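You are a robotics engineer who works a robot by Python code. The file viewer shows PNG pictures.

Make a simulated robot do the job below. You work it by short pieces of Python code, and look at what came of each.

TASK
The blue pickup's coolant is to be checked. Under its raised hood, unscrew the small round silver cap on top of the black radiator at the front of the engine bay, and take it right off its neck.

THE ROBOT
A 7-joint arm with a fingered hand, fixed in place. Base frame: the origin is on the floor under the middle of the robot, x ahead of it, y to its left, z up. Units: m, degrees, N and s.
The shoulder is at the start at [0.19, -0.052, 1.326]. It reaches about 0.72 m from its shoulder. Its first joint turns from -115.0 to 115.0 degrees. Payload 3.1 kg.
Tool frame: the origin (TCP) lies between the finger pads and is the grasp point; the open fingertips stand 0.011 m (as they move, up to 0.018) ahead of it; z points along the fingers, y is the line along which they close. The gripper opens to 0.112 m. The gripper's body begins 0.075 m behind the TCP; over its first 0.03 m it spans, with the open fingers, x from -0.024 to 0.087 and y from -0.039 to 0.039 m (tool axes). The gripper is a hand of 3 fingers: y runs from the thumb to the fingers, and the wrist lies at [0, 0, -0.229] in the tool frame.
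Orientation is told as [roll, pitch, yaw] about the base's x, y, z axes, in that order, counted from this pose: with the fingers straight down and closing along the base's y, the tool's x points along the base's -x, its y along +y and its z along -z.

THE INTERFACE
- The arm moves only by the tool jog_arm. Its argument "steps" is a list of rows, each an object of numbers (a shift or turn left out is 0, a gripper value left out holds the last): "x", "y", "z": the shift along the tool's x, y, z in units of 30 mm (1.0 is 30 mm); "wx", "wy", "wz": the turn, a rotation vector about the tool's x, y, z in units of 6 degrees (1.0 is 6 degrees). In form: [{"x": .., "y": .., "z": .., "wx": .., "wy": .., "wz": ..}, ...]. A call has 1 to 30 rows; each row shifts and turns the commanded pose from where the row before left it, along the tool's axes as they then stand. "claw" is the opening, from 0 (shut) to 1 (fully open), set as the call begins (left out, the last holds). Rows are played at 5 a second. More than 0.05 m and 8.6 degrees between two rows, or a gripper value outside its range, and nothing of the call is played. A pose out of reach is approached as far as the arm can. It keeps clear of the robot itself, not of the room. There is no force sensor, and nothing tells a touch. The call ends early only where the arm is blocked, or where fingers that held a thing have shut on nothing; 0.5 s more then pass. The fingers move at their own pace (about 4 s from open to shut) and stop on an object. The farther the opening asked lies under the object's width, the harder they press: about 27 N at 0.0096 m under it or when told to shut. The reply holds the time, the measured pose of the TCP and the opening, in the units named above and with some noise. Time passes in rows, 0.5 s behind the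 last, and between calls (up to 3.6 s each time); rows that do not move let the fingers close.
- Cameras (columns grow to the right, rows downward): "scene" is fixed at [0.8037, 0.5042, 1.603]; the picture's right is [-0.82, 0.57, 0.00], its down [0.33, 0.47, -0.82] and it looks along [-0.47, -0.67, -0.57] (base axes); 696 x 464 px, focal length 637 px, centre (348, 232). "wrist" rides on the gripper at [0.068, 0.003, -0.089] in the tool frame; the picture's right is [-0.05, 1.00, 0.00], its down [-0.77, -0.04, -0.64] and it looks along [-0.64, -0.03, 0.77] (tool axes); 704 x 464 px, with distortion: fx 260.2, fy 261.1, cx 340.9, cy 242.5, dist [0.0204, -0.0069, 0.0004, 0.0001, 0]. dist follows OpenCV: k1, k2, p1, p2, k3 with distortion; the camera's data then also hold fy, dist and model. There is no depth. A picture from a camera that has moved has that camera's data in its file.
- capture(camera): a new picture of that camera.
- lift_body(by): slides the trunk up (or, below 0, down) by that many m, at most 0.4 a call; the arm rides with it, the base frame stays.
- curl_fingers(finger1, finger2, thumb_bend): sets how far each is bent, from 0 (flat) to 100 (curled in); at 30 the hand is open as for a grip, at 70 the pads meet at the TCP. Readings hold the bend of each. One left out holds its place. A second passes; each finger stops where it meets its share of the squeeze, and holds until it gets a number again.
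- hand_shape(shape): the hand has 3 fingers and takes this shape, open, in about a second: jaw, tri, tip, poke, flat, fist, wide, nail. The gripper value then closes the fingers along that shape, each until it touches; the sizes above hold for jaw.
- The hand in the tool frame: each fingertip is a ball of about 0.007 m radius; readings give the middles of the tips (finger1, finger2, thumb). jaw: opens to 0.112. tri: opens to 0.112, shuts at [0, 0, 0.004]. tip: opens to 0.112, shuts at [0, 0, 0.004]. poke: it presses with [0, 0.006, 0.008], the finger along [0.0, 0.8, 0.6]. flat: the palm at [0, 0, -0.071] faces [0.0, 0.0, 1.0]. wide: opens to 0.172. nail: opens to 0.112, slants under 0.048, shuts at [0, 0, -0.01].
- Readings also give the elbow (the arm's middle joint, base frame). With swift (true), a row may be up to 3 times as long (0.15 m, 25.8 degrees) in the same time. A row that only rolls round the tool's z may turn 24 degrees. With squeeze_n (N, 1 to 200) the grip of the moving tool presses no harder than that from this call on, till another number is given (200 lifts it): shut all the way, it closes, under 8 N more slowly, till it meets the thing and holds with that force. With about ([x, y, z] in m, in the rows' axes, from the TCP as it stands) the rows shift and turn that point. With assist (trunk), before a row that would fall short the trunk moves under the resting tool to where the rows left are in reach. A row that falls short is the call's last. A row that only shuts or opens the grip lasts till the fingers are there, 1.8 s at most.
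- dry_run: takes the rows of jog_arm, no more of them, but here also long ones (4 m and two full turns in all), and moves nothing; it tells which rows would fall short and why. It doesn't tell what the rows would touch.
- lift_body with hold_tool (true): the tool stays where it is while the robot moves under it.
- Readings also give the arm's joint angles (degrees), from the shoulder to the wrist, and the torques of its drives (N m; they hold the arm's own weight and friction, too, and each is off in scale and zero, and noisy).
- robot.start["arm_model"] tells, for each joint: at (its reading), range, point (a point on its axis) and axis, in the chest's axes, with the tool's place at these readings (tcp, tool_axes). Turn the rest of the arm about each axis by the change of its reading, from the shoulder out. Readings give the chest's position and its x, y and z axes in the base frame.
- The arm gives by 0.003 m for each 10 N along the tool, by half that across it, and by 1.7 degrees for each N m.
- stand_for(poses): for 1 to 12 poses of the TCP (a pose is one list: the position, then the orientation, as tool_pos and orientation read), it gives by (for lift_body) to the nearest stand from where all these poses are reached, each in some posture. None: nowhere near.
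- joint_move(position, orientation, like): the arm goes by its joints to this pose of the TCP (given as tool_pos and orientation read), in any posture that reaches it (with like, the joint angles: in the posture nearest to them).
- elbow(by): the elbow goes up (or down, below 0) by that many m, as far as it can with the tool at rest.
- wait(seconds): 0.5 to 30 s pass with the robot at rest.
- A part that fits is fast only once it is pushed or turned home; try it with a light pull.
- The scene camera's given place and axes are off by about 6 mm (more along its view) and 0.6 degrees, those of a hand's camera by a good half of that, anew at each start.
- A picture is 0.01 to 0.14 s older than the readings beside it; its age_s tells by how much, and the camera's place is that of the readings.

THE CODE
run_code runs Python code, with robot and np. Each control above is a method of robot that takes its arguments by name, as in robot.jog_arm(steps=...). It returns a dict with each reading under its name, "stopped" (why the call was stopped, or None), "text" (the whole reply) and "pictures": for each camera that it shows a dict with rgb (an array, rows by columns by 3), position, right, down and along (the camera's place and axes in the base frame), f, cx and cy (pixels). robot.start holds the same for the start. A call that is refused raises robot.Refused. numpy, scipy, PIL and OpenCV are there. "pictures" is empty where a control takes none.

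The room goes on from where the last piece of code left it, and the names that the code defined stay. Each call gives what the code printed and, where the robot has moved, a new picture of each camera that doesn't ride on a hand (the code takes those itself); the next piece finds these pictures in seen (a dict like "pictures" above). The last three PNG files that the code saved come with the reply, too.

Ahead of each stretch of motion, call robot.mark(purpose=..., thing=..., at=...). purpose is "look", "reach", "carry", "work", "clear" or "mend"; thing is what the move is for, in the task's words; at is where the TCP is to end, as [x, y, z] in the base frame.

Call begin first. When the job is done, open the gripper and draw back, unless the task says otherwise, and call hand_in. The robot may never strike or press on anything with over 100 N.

Request:
begin()

```text
The code runs in /workdir/runs/start0.
clock: 0.0
tool_pos: [0.3557, 0.0894, 1.3273]
orientation: [-0.1, 0.0, 0.0]
gripper_width: 0.1118
shape: jaw
bend: [30.0, 30.0, 30.0]
fingertips: [[0.0101, 0.0619, 0.0054], [-0.0093, 0.0619, 0.0062], [-0.0004, -0.0628, 0.0055]]
joint angles: [21.9, -62.2, -11.0, 116.1, 0.0, 74.9, -49.6]
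joint torques: [-0.17, -0.01, -2.66, -3.04, 0.02, 0.02, 0.0]
elbow: [0.1797, -0.0622, 1.5831]
trunk travel left (down, up): [-0.923, 0.067]
chest position: [0.0015, 0.0011, 1.3449]
chest axes: [[1.0, 0.0, -0.0009], [0.0, 1.0, -0.0008], [0.0009, 0.0008, 1.0]]
at 0 s; pictures: scene
```

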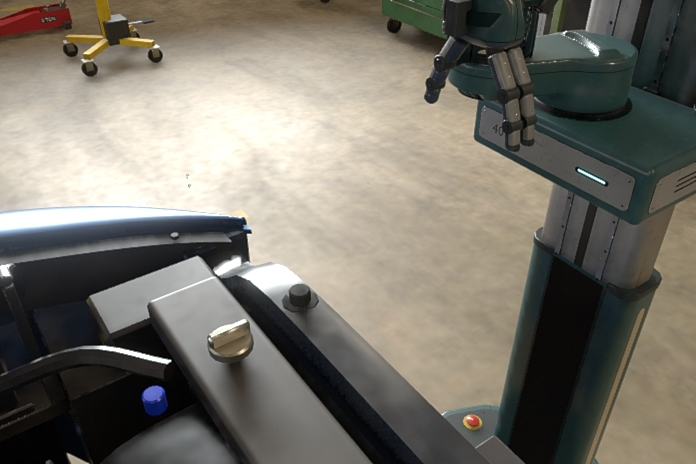

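```python
from PIL import Image
import cv2
print(robot.start.keys())
print(robot.start['arm_model'])
s=robot.capture(camera='scene'); w=robot.capture(camera='wrist')
S0=s['pictures']['scene']; W0=w['pictures']['wrist']
for P in (S0,W0):
    print({k:v for k,v in P.items() if k!='rgb'})
Image.fromarray(W0['rgb']).resize((1408,928),Image.LANCZOS).save('w.png')
Image.fromarray(S0['rgb'][280:400,170:330]).resize((1280,960),Image.BICUBIC).save('s.png')
print(w['text'])
```

```text
dict_keys(['stopped', 'text', 'clock', 'tool_pos', 'orientation', 'gripper_width', 'shape', 'bend', 'fingertips', 'joint angles', 'joint torques', 'elbow', 'trunk travel left (down, up)', 'chest position', 'chest axes', 'pictures', 'arm_model'])
{'at': [21.89, -62.24, -11.05, 116.14, 0.0, 74.91, -49.65], 'range': [[-112.0, 112.0], [-135.0, 135.0], [-18.0, 155.0], [2.0, 147.0], [-164.0, 164.0], [-115.0, 115.0], [-172.0, 172.0]], 'point': [[0.0589, -0.001, -0.0998], [0.1887, -0.0533, -0.0198], [0.1887, -0.0533, 0.0002], [0.1791, -0.0615, 0.2378], [0.2392, -0.0104, 0.2512], [0.3529, 0.0862, 0.2111], [0.353, 0.0862, 0.1411]], 'axis': [[0.0009, 0.0008, -1.0], [0.0009, 0.0008, -1.0], [-0.6475, 0.7621, 0.0001], [-0.6475, 0.7621, 0.0001], [0.736, 0.6254, -0.2592], [-0.6475, 0.7621, 0.0], [0.0009, 0.0008, -1.0]], 'slides': [False, False, False, False, False, False, False], 'tcp': [0.3531, 0.0864, -0.0176], 'tool_axes': [[-1.0, 0.0, -0.0009], [0.0, 1.0, 0.0008], [0.0009, 0.0008, -1.0]]}
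{'position': array([0.8037, 0.5042, 1.603 ]), 'right': array([-0.8206,  0.5716,  0.    ]), 'down': array([ 0.3282,  0.4712, -0.8187]), 'along': array([-0.4679, -0.6718, -0.5743]), 'f': 637.4, 'cx': 348.0, 'cy': 232.0, 'age_s': 0.032}
{'position': array([0.2862, 0.0927, 1.4178]), 'right': array([ 0.0464,  0.9989, -0.0017]), 'down': array([ 0.7709, -0.0347,  0.636 ]), 'along': array([ 0.6353, -0.0309, -0.7717]), 'f': 260.2, 'cx': 340.9, 'cy': 242.5, 'fy': 261.1, 'dist': array([ 0.0204, -0.0069,  0.0004,  0.0001,  0.    ]), 'model': 'radial', 'age_s': 0.031}
taken
at 0 s; pictures: w.png, s.png
```

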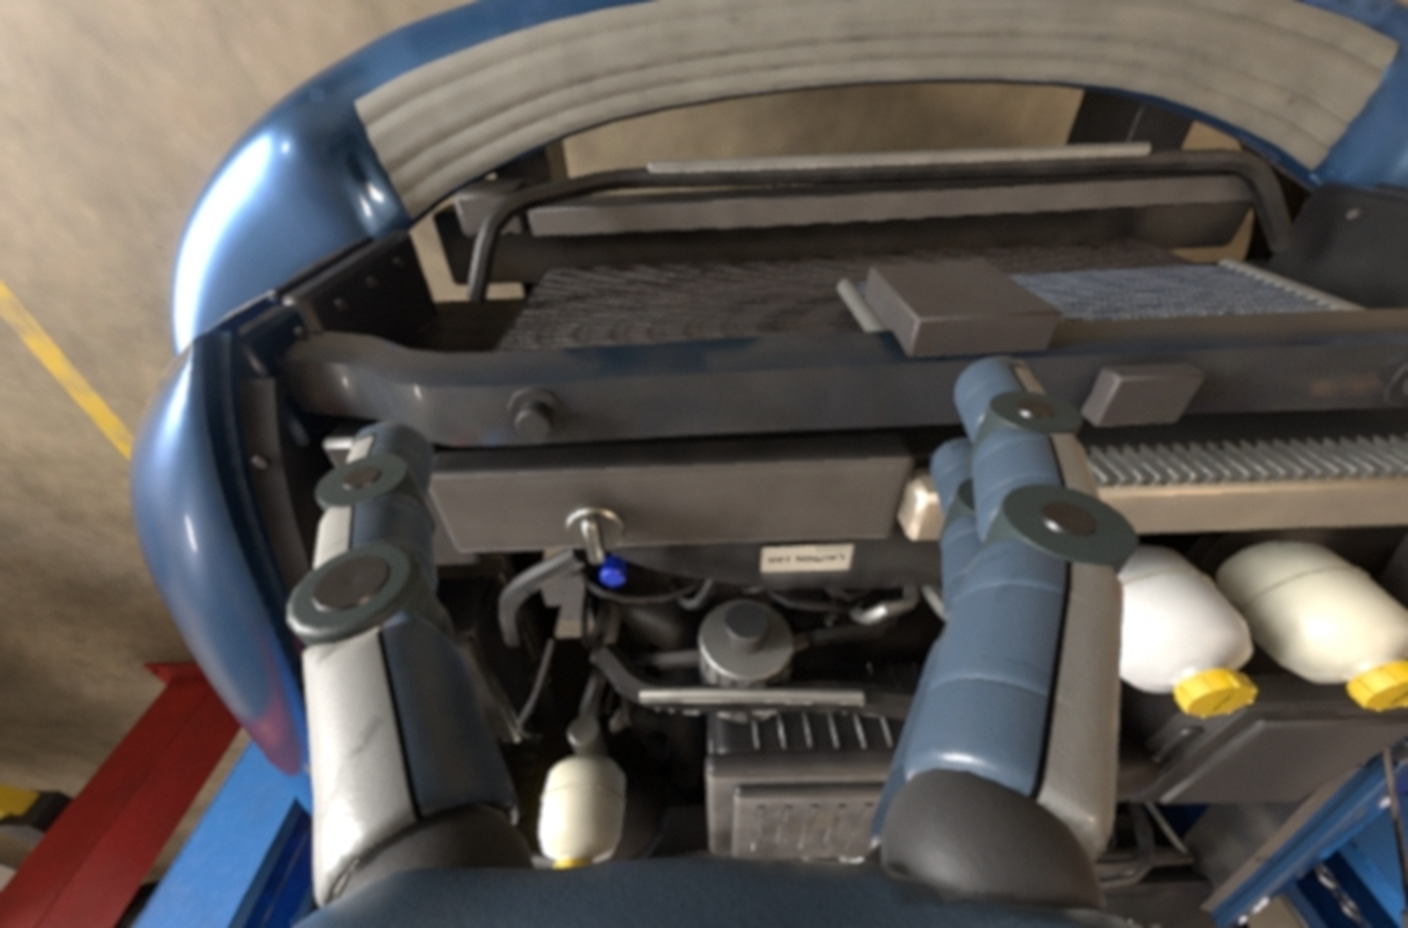

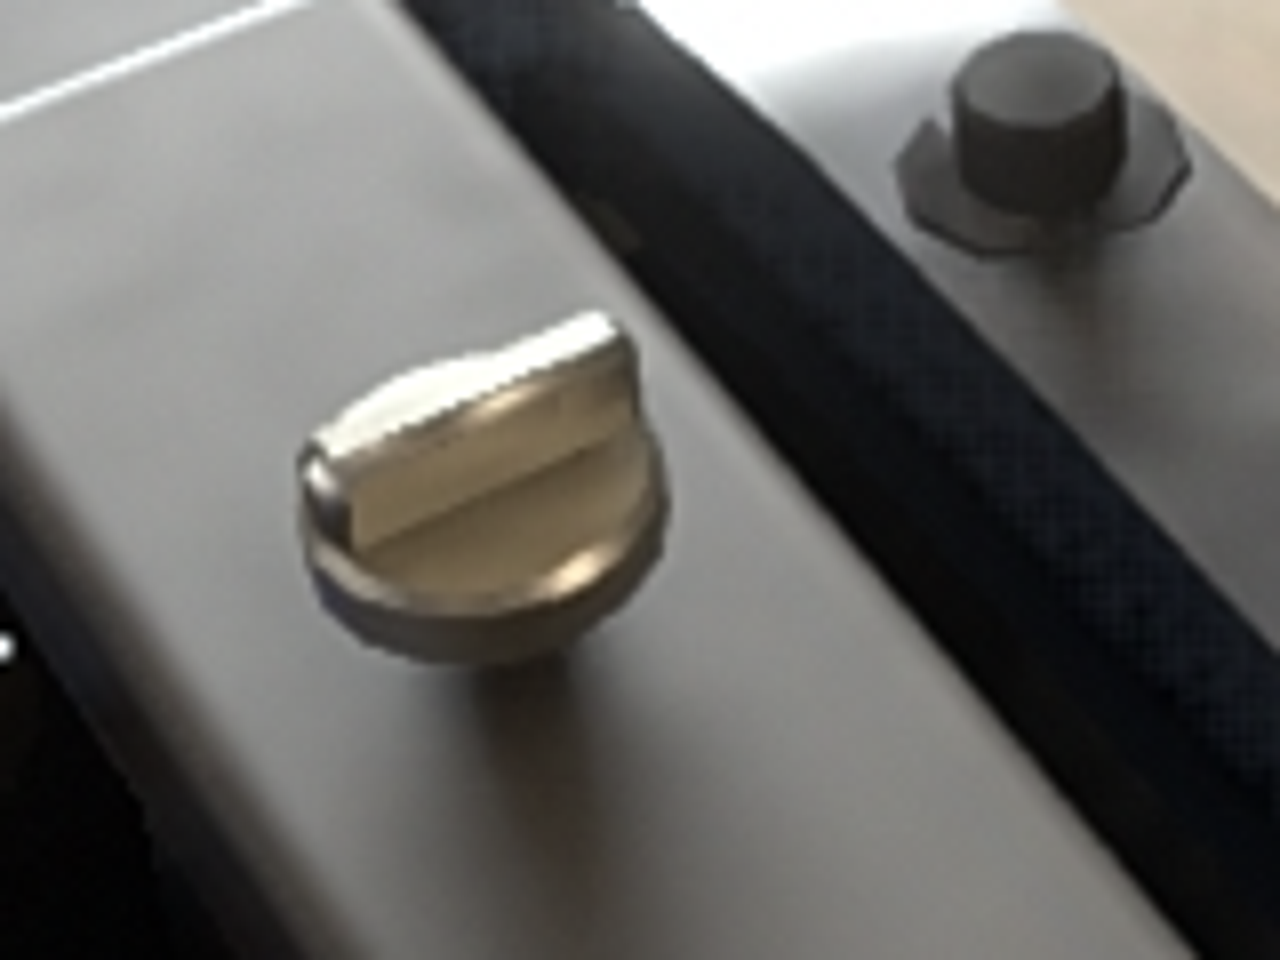

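```python
def ray(P,u,v):
    if 'dist' in P:
        K=np.array([[P['f'],0,P['cx']],[0,P['fy'],P['cy']],[0,0,1]])
        x,y=cv2.undistortPoints(np.array([[[u,v]]],float),K,np.array(P['dist'])).ravel()
    else:
        x,y=(u-P['cx'])/P['f'],(v-P['cy'])/P['f']
    d=P['right']*x+P['down']*y+P['along']
    return np.array(P['position']),d/np.linalg.norm(d)
def proj(P,X):
    X=np.atleast_2d(X)-P['position']
    c=np.stack([X@P['right'],X@P['down'],X@P['along']],1)
    K=np.array([[P['f'],0,P['cx']],[0,P.get('fy',P['f']),P['cy']],[0,0,1]])
    return cv2.projectPoints(c,np.zeros(3),np.zeros(3),K,np.array(P.get('dist',np.zeros(5)),float))[0].reshape(-1,2)
def tri(*rs):
    A=0;b=0
    for o,d in rs:
        M=np.eye(3)-np.outer(d,d);A=A+M;b=b+M@o
    X=np.linalg.solve(A,b)
    return X,[round(float(np.linalg.norm(np.cross(X-o,d))),4) for o,d in rs]
def atz(P,u,v,z):
    o,d=ray(P,u,v);return o+d*(z-o[2])/d[2]
def crop(P,u0,v0,u1,v1,k,name):
    Image.fromarray(P['rgb'][v0:v1,u0:u1]).resize(((u1-u0)*k,(v1-v0)*k),Image.BICUBIC).save(name)
crop(W0,250,185,330,305,10,'w.png')
print(tri(ray(S0,170+485/8-.5,280+490/8-.5),ray(W0,297,263)))
print(tri(ray(S0,170+1037/8-.5,280+80/8-.5),ray(W0,266.5,210)))
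print(tri(ray(S0,154,395),ray(W0,306,287)))
```

```text
(array([ 0.61212766, -0.00460562,  1.0784818 ]), [0.0026, 0.0026])
(array([ 0.49935365, -0.03555915,  1.07824484]), [0.004, 0.004])
(array([ 0.70864551, -0.00352551,  1.05134912]), [0.0022, 0.0022])
at 0 s; pictures: w.png
```

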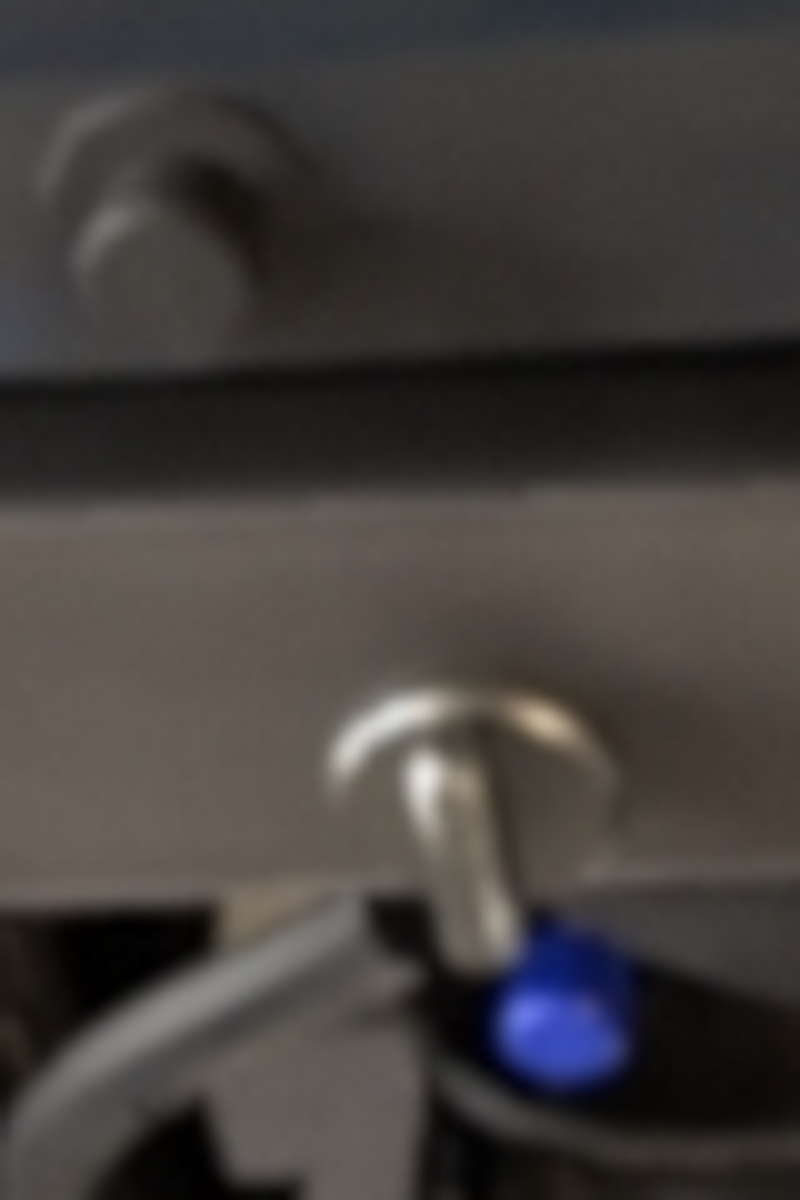

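```python
print('rib far',tri(ray(S0,170+322/8-.5,280+445/8-.5),ray(W0,250+48-.5,185+95.5-.5)))
print('rib near',tri(ray(S0,170+610/8-.5,280+322/8-.5),ray(W0,250+44-.5,185+78-.5)))
print('rad corner far',tri(ray(S0,151,302),ray(W0,230,275)))
print('rad corner near',tri(ray(S0,215,279),ray(W0,215,239)))
Image.fromarray(S0['rgb']).resize((1392,928),Image.LANCZOS).save('s.png')
crop(W0,190,170,490,330,5,'w.png')
for yaw in (116,180,-90,0,80):
    print(yaw, robot.stand_for(poses=[[0.612,-0.005,1.078,0,0,yaw],[0.612,-0.005,1.16,0,0,yaw]])['text'])
```

```text
rib far (array([ 0.63454039, -0.00454714,  1.09952605]), [0.0029, 0.0029])
rib near (array([ 0.59019038, -0.00424581,  1.09985313]), [0.0024, 0.0024])
rad corner far (array([ 0.65731639, -0.14766697,  1.05788052]), [0.0013, 0.0013])
rad corner near (array([ 0.56820859, -0.14737491,  1.05450603]), [0.0014, 0.0014])
116 by: 0.0
180 by: 0.0
-90 by: 0.0
0 by: 0.0
80 by: 0.0
at 0 s; pictures: scene, s.png, w.png
```

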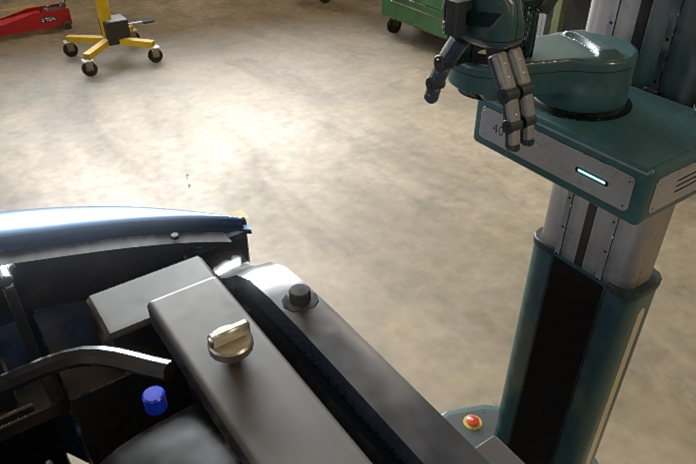

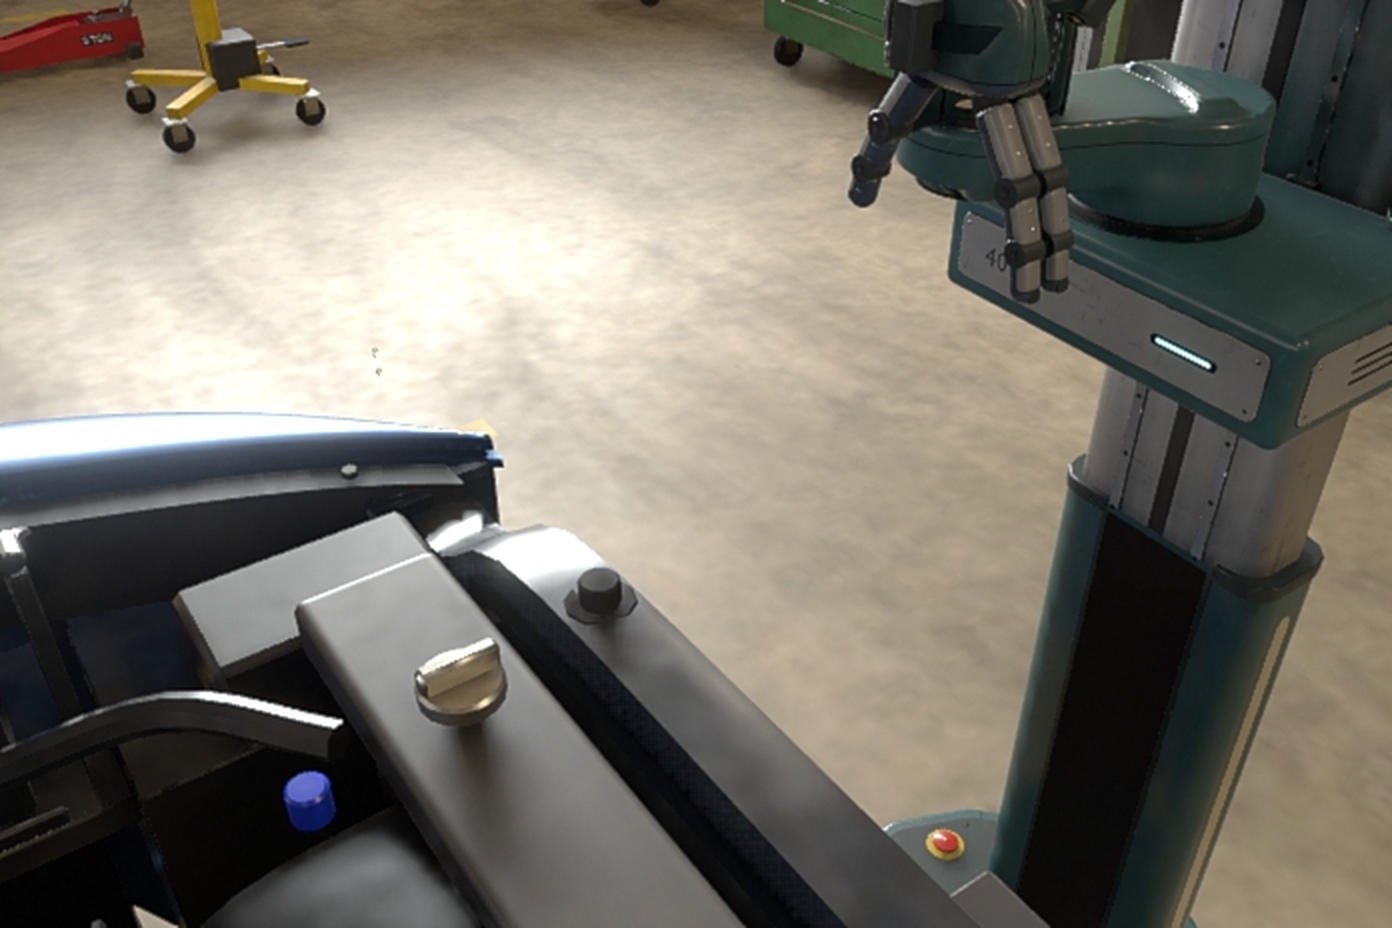

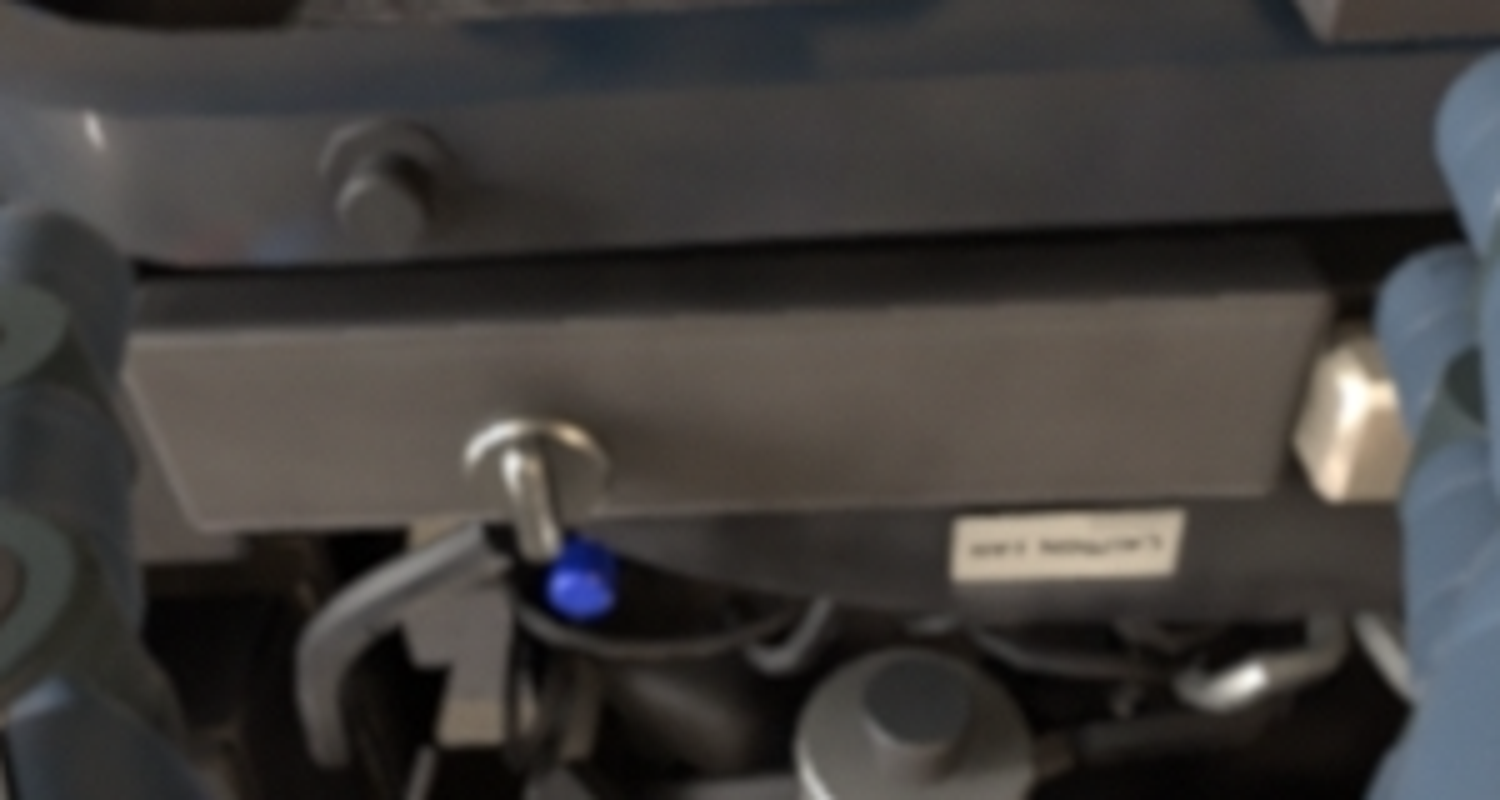

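```python
from scipy.spatial.transform import Rotation as Rot
R0=np.diag([-1.,1,-1])
def Rm(o): return Rot.from_euler('xyz',o,degrees=True).as_matrix()@R0
def rows_for(p,R,poses):
    rows=[]
    for q,Q in poses:
        d=R.T@(np.array(q)-p)/0.03
        w=Rot.from_matrix(R.T@Q).as_rotvec(degrees=True)/6
        rows.append({k:float(v) for k,v in zip(['x','y','z','wx','wy','wz'],[*d,*w]) if abs(v)>1e-7} or {'x':0.0})
        p,R=np.array(q),Q
    return rows
def show(r):
    for k in ['stopped','clock','tool_pos','orientation','gripper_width','bend','fingertips','joint angles','joint torques','chest position']: print(k,r.get(k))
cp=np.array(robot.start['tool_pos']);cR=Rm([0,0,0])
goal=np.array([0.612,-0.005,1.145]);N=29;YAW=-240
poses=[]
for i in range(1,N+1):
    t=i/N
    a=1-(1-t)**1.5
    p=cp+(goal-cp)*np.array([a,a,t])
    poses.append((p,Rm([0,0,YAW*t])))
rows=rows_for(cp,cR,poses)
d=robot.dry_run(steps=rows);print(d)
d=robot.dry_run(steps=rows_for(cp,cR,poses[3::5])+[{'z':2.1}]+[{'wz':-5}]*12);print(d['text'])
crop(S0,160,155,220,205,14,'s.png')
```

```text
{'stopped': None, 'text': 'every row is in reach\nfingertips at the last pose, as now bent (base frame): [[0.562, -0.047, 1.141], [0.552, -0.03, 1.141], [0.665, 0.024, 1.142]]', 'every row is in reach': '', 'fingertips at the last pose, as now bent (base frame)': [[0.562, -0.047, 1.141], [0.552, -0.03, 1.141], [0.665, 0.024, 1.142]], 'pictures': {}}
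would fall short: row 19 (row 19: joint 7 at its end (1 is at the shoulder); short by 0.0 m and 25.0 degrees; another posture of the arm reaches the last pose; with assist the robot looks for a place from which the rows are in reach)
fingertips at the last pose, as now bent (base frame): [[0.562, -0.046, 1.078], [0.552, -0.029, 1.078], [0.665, 0.025, 1.079]]
at 0 s; pictures: scene, s.png
```

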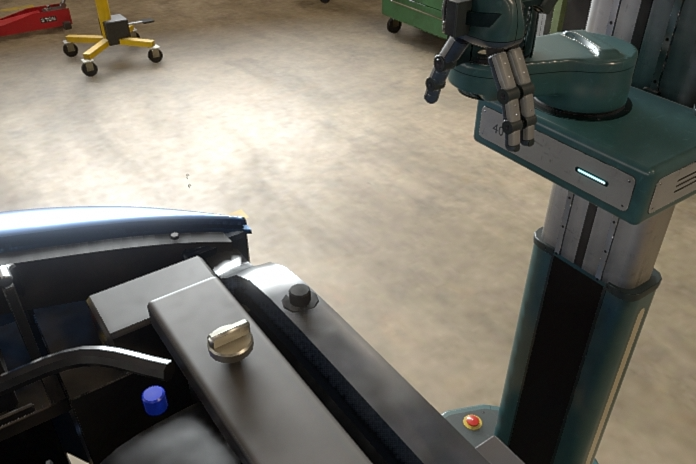

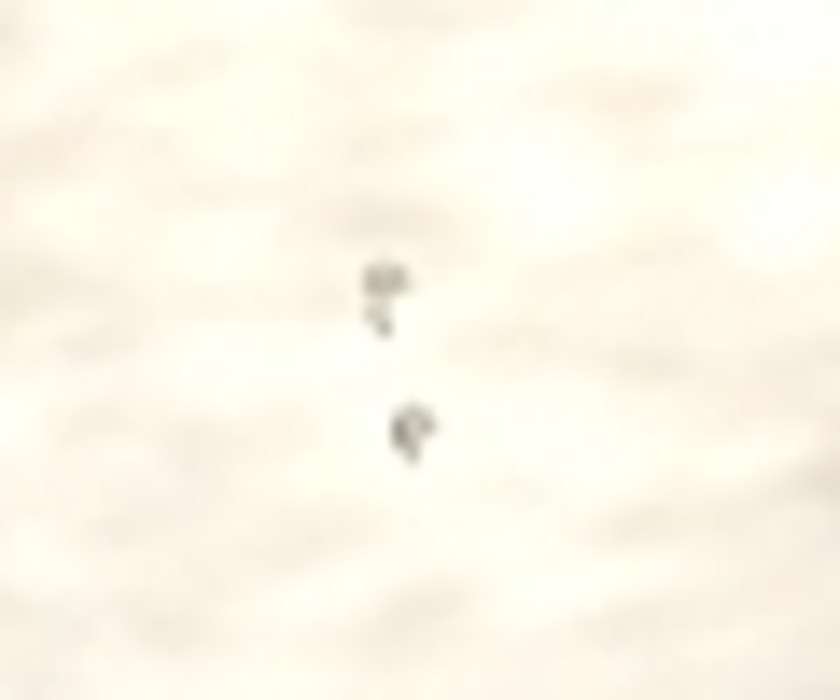

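```python
robot.mark(purpose='reach',thing='silver radiator cap',at=[0.612,-0.005,1.08])
r=robot.jog_arm(steps=rows,claw=0.72);show(r)
cp,cR=poses[-1]
R1=r
print(r['pictures'].keys())
W1=robot.capture(camera='wrist')['pictures']['wrist'];S1=robot.capture(camera='scene')['pictures']['scene']
Image.fromarray(W1['rgb']).resize((1408,928),Image.LANCZOS).save('w.png')
crop(S1,150,220,310,380,7,'s.png')
```

```text
stopped None
clock 6.3
tool_pos [0.6123, -0.0069, 1.1448]
orientation [0.2, 0.1, 120.0]
gripper_width 0.0782
bend [42.0, 42.0, 43.0]
fingertips [[0.0106, 0.0466, 0.0041], [-0.0101, 0.0476, 0.0045], [0.0005, -0.0468, 0.0041]]
joint angles [1.9, -1.4, 50.0, 73.5, 0.0, 56.5, 149.6]
joint torques [-0.65, -0.13, -9.08, -2.72, -0.07, 0.03, -0.05]
chest position [0.0036, 0.0011, 1.3458]
dict_keys([])
at 6 s; pictures: scene, w.png, s.png
```

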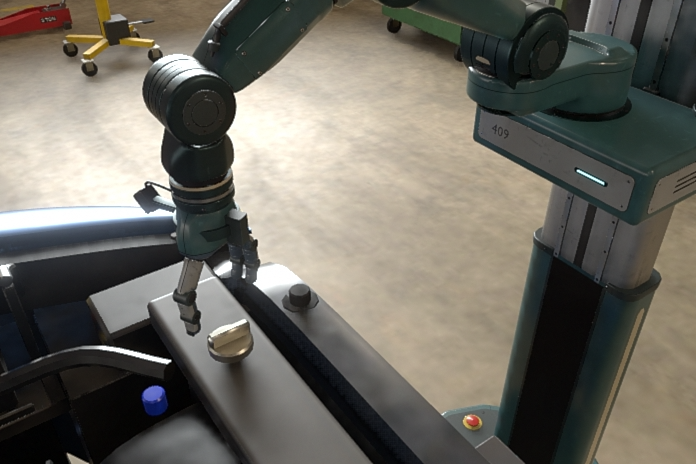

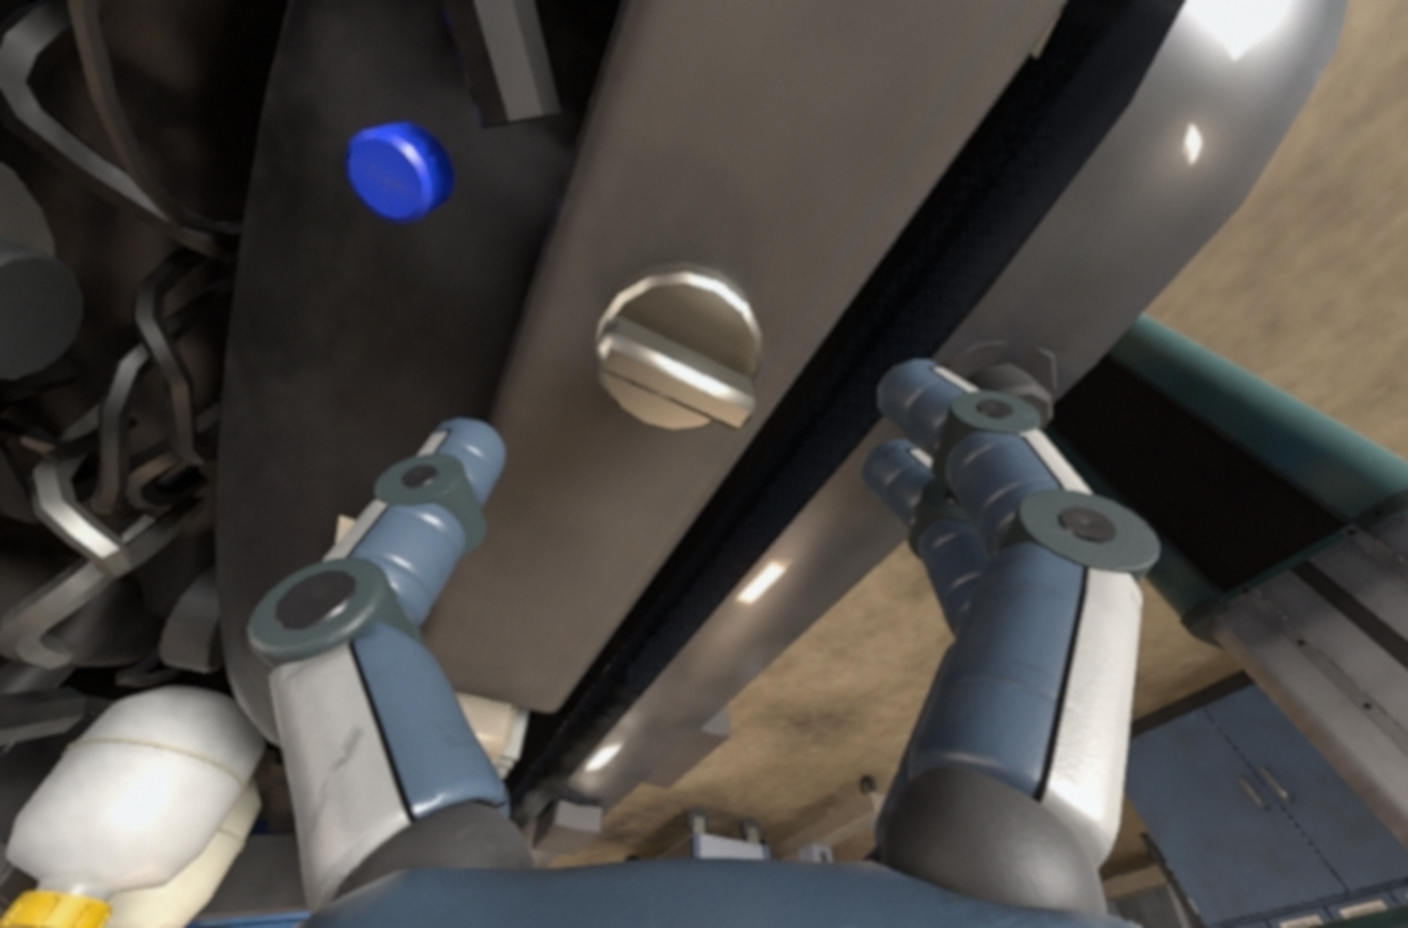

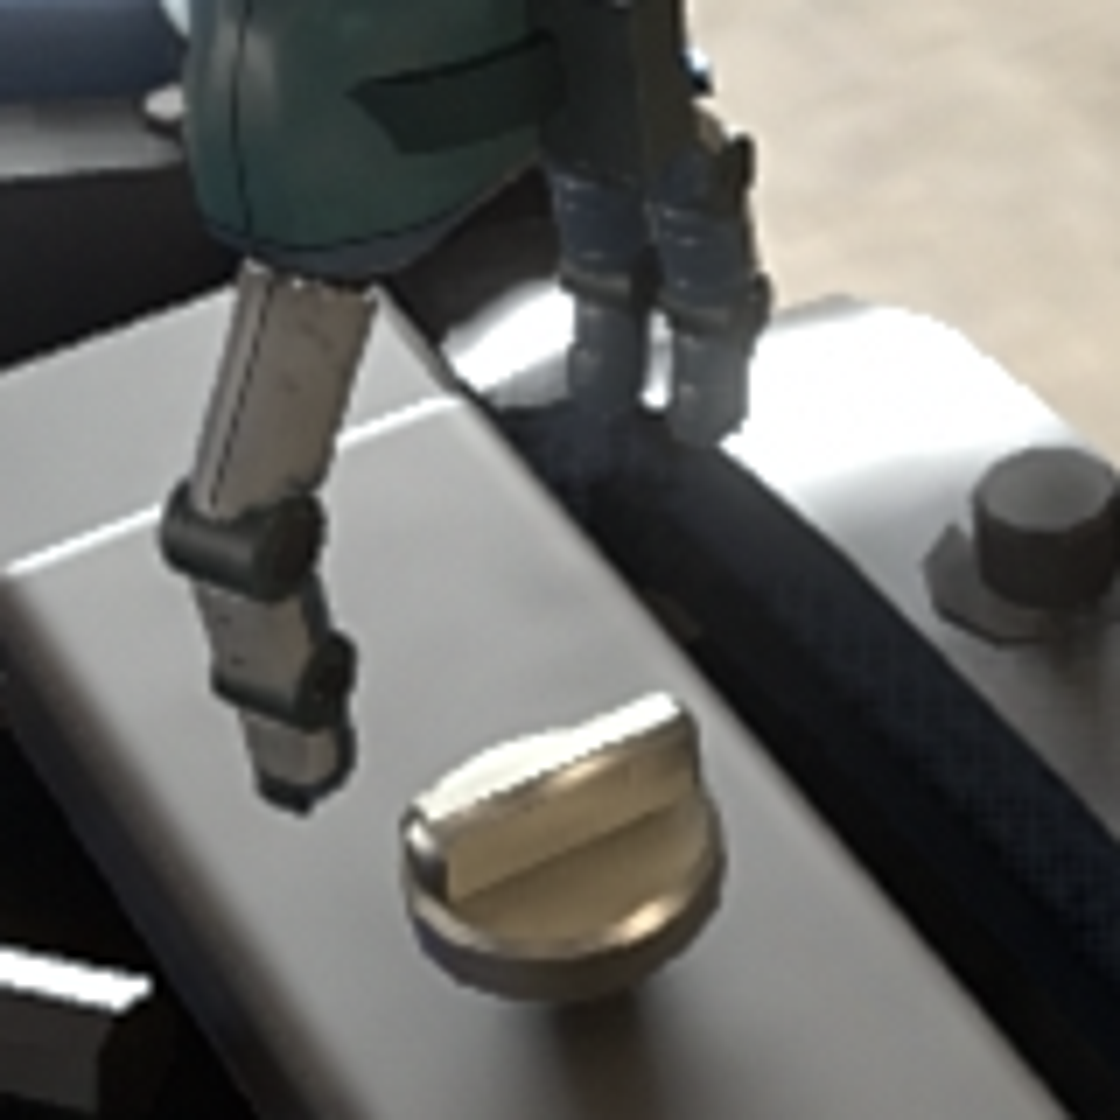

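```python
def overlay(P,box,k,curves,pts,name):
    u0,v0,u1,v1=box
    im=np.array(Image.fromarray(P['rgb'][v0:v1,u0:u1]).resize(((u1-u0)*k,(v1-v0)*k),Image.BICUBIC))
    for c in curves:
        uv=(proj(P,c)+.5-[u0,v0])*k
        cv2.polylines(im,[np.round(uv).astype(np.int32)],False,(255,0,0),1,cv2.LINE_AA)
    for X,rad in pts:
        uv=(proj(P,X)[0]+.5-[u0,v0])*k
        d=np.array(X)-P['position'];d/=np.linalg.norm(d);a=np.cross(d,[0,0,1]);a/=np.linalg.norm(a);b=np.cross(d,a)
        th=np.linspace(0,2*np.pi,40)[:,None]
        c=(proj(P,X+rad*(a*np.cos(th)+b*np.sin(th)))+.5-[u0,v0])*k
        cv2.polylines(im,[np.round(c).astype(np.int32)],False,(0,255,0),1,cv2.LINE_AA)
    Image.fromarray(im).save(name)
def circ(c,r,z):
    th=np.linspace(0,2*np.pi,60);return np.stack([c[0]+r*np.cos(th),c[1]+r*np.sin(th),z+0*th],1)
def tips(r): return [np.array(r['tool_pos'])+Rm(r['orientation'])@np.array(t) for t in r['fingertips']]
print({k:v for k,v in W1.items() if k!='rgb'})
print('disc',tri(ray(S0,170+485/8-.5,280+490/8-.5),ray(W0,297,263),ray(W1,339,174)))
print('disc w',tri(ray(W0,297,263),ray(W1,339,174)))
c=[0.612,-0.005]
cv=[circ(c,.026,1.080),circ(c,.026,1.070),np.array([[.588,-.005,1.1],[.636,-.005,1.1]])]
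overlay(W1,(200,110,500,270),5,cv,[(t,.007) for t in tips(R1)],'w.png')
overlay(S1,(170,250,290,380),8,cv,[(t,.007) for t in tips(R1)],'s.png')
crop(W1,285,120,395,230,10,'w2.png')
```

```text
{'position': array([ 0.6434, -0.0662,  1.2325]), 'right': array([-0.8896, -0.4567,  0.0031]), 'down': array([-0.3508,  0.6876,  0.6358]), 'along': array([-0.2925,  0.5645, -0.7719]), 'f': 260.2, 'cx': 340.9, 'cy': 242.5, 'fy': 261.1, 'dist': array([ 0.0204, -0.0069,  0.0004,  0.0001,  0.    ]), 'model': 'radial', 'age_s': 0.041}
disc (array([ 0.61189956, -0.0037874 ,  1.07934905]), [0.0028, 0.0025, 0.0008])
disc w (array([ 0.61114697, -0.0023973 ,  1.07725287]), [0.0003, 0.0003])
at 6 s; pictures: w.png, s.png, w2.png
```

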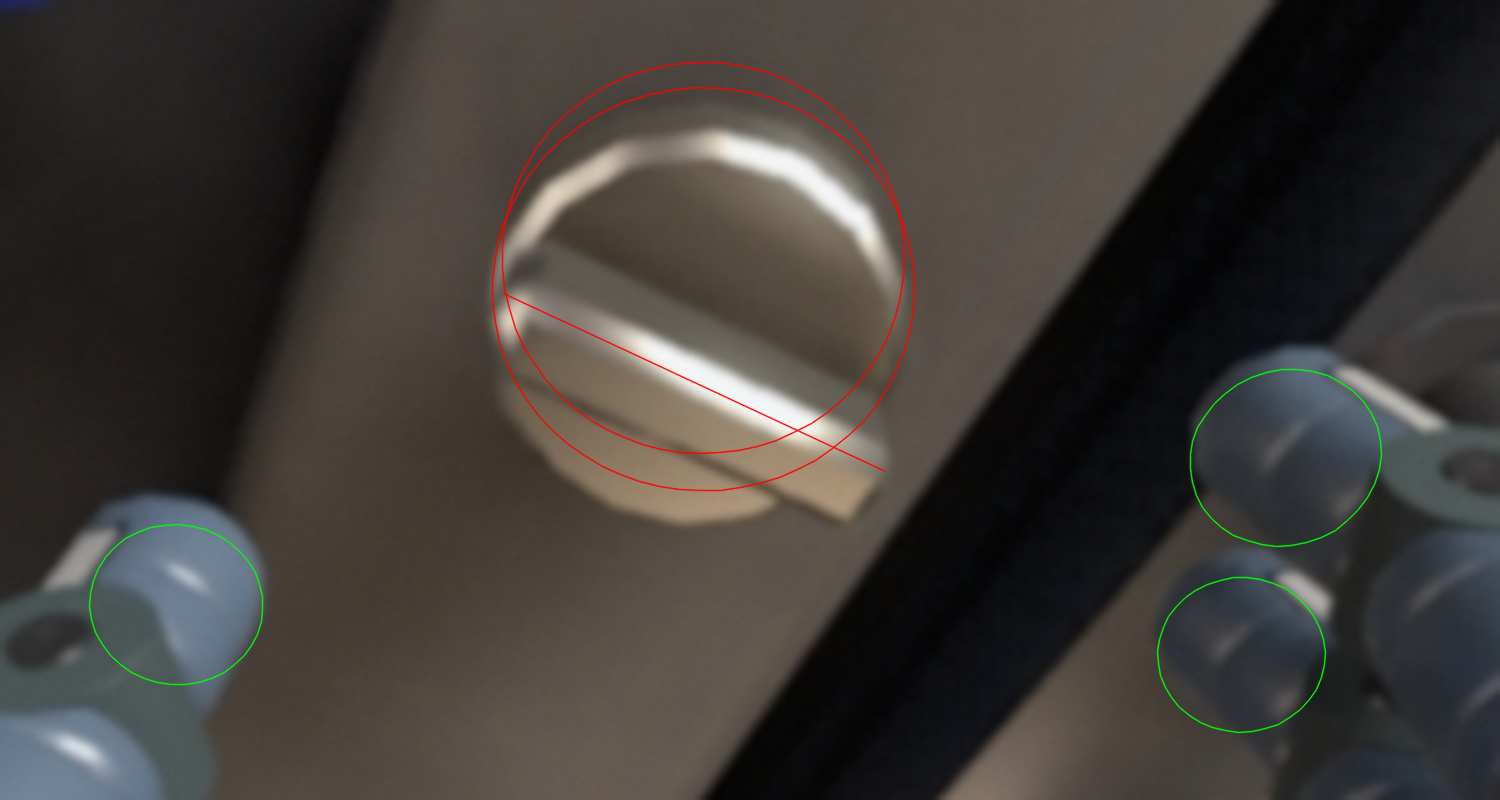

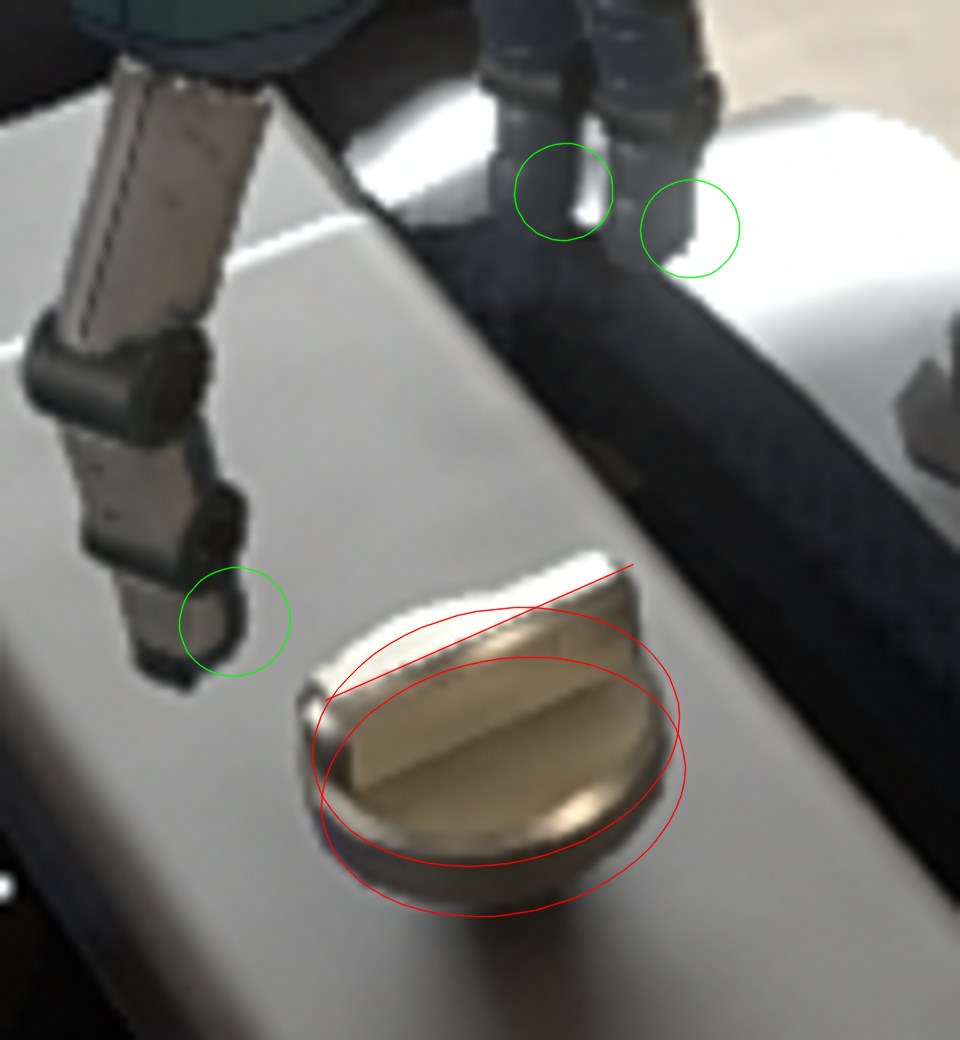

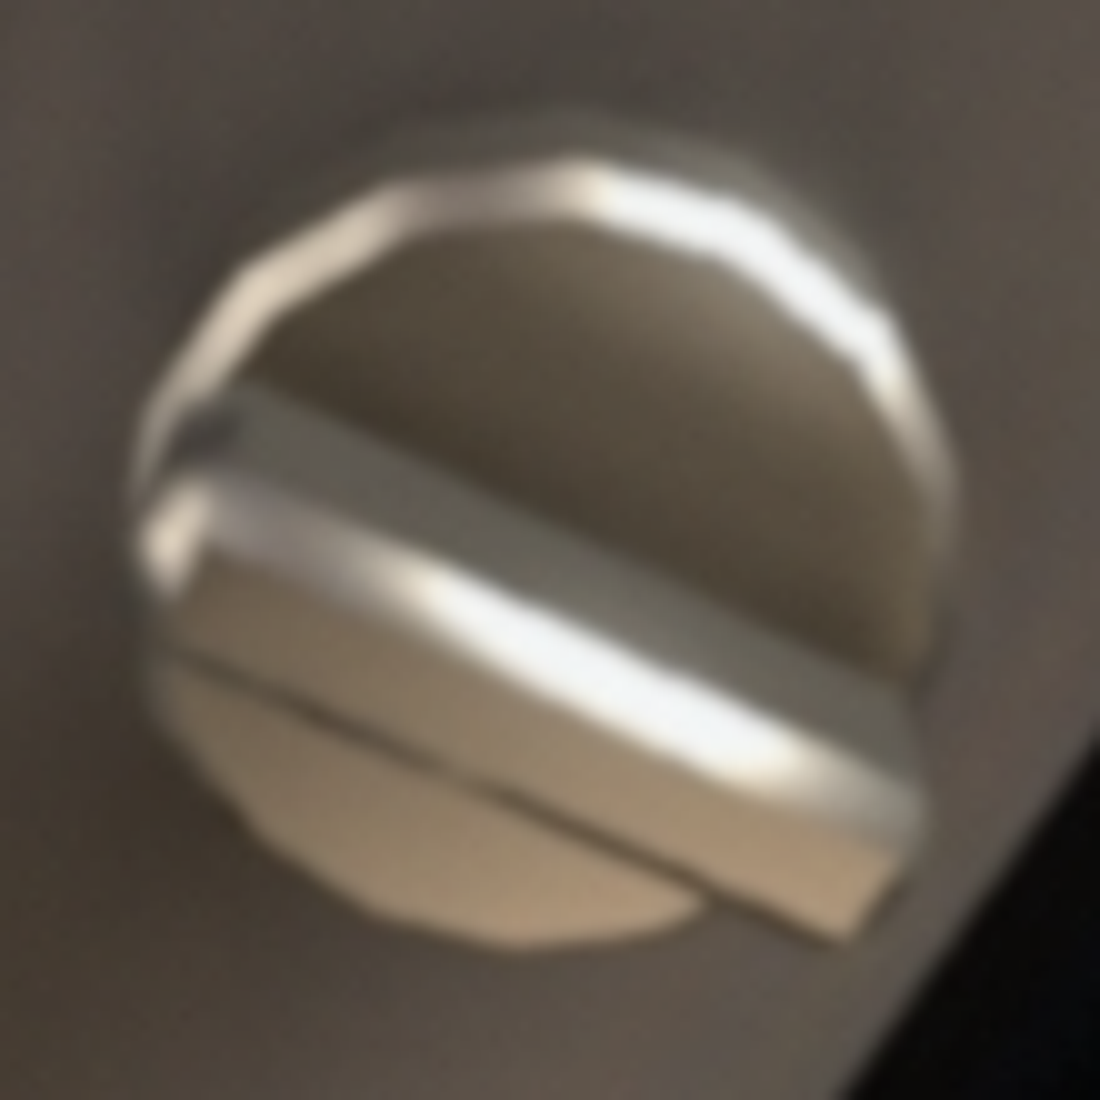

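```python
overlay(S0,(410,70,550,170),9,[],[(t,.007) for t in tips(robot.start)],'s.png')
overlay(W0,(150,160,550,280),4,[],[(t,.007) for t in tips(robot.start)],'w.png')
crop(S0,130,270,330,430,7,'s2.png')
```

```text
at 6 s; pictures: s.png, w.png, s2.png
```

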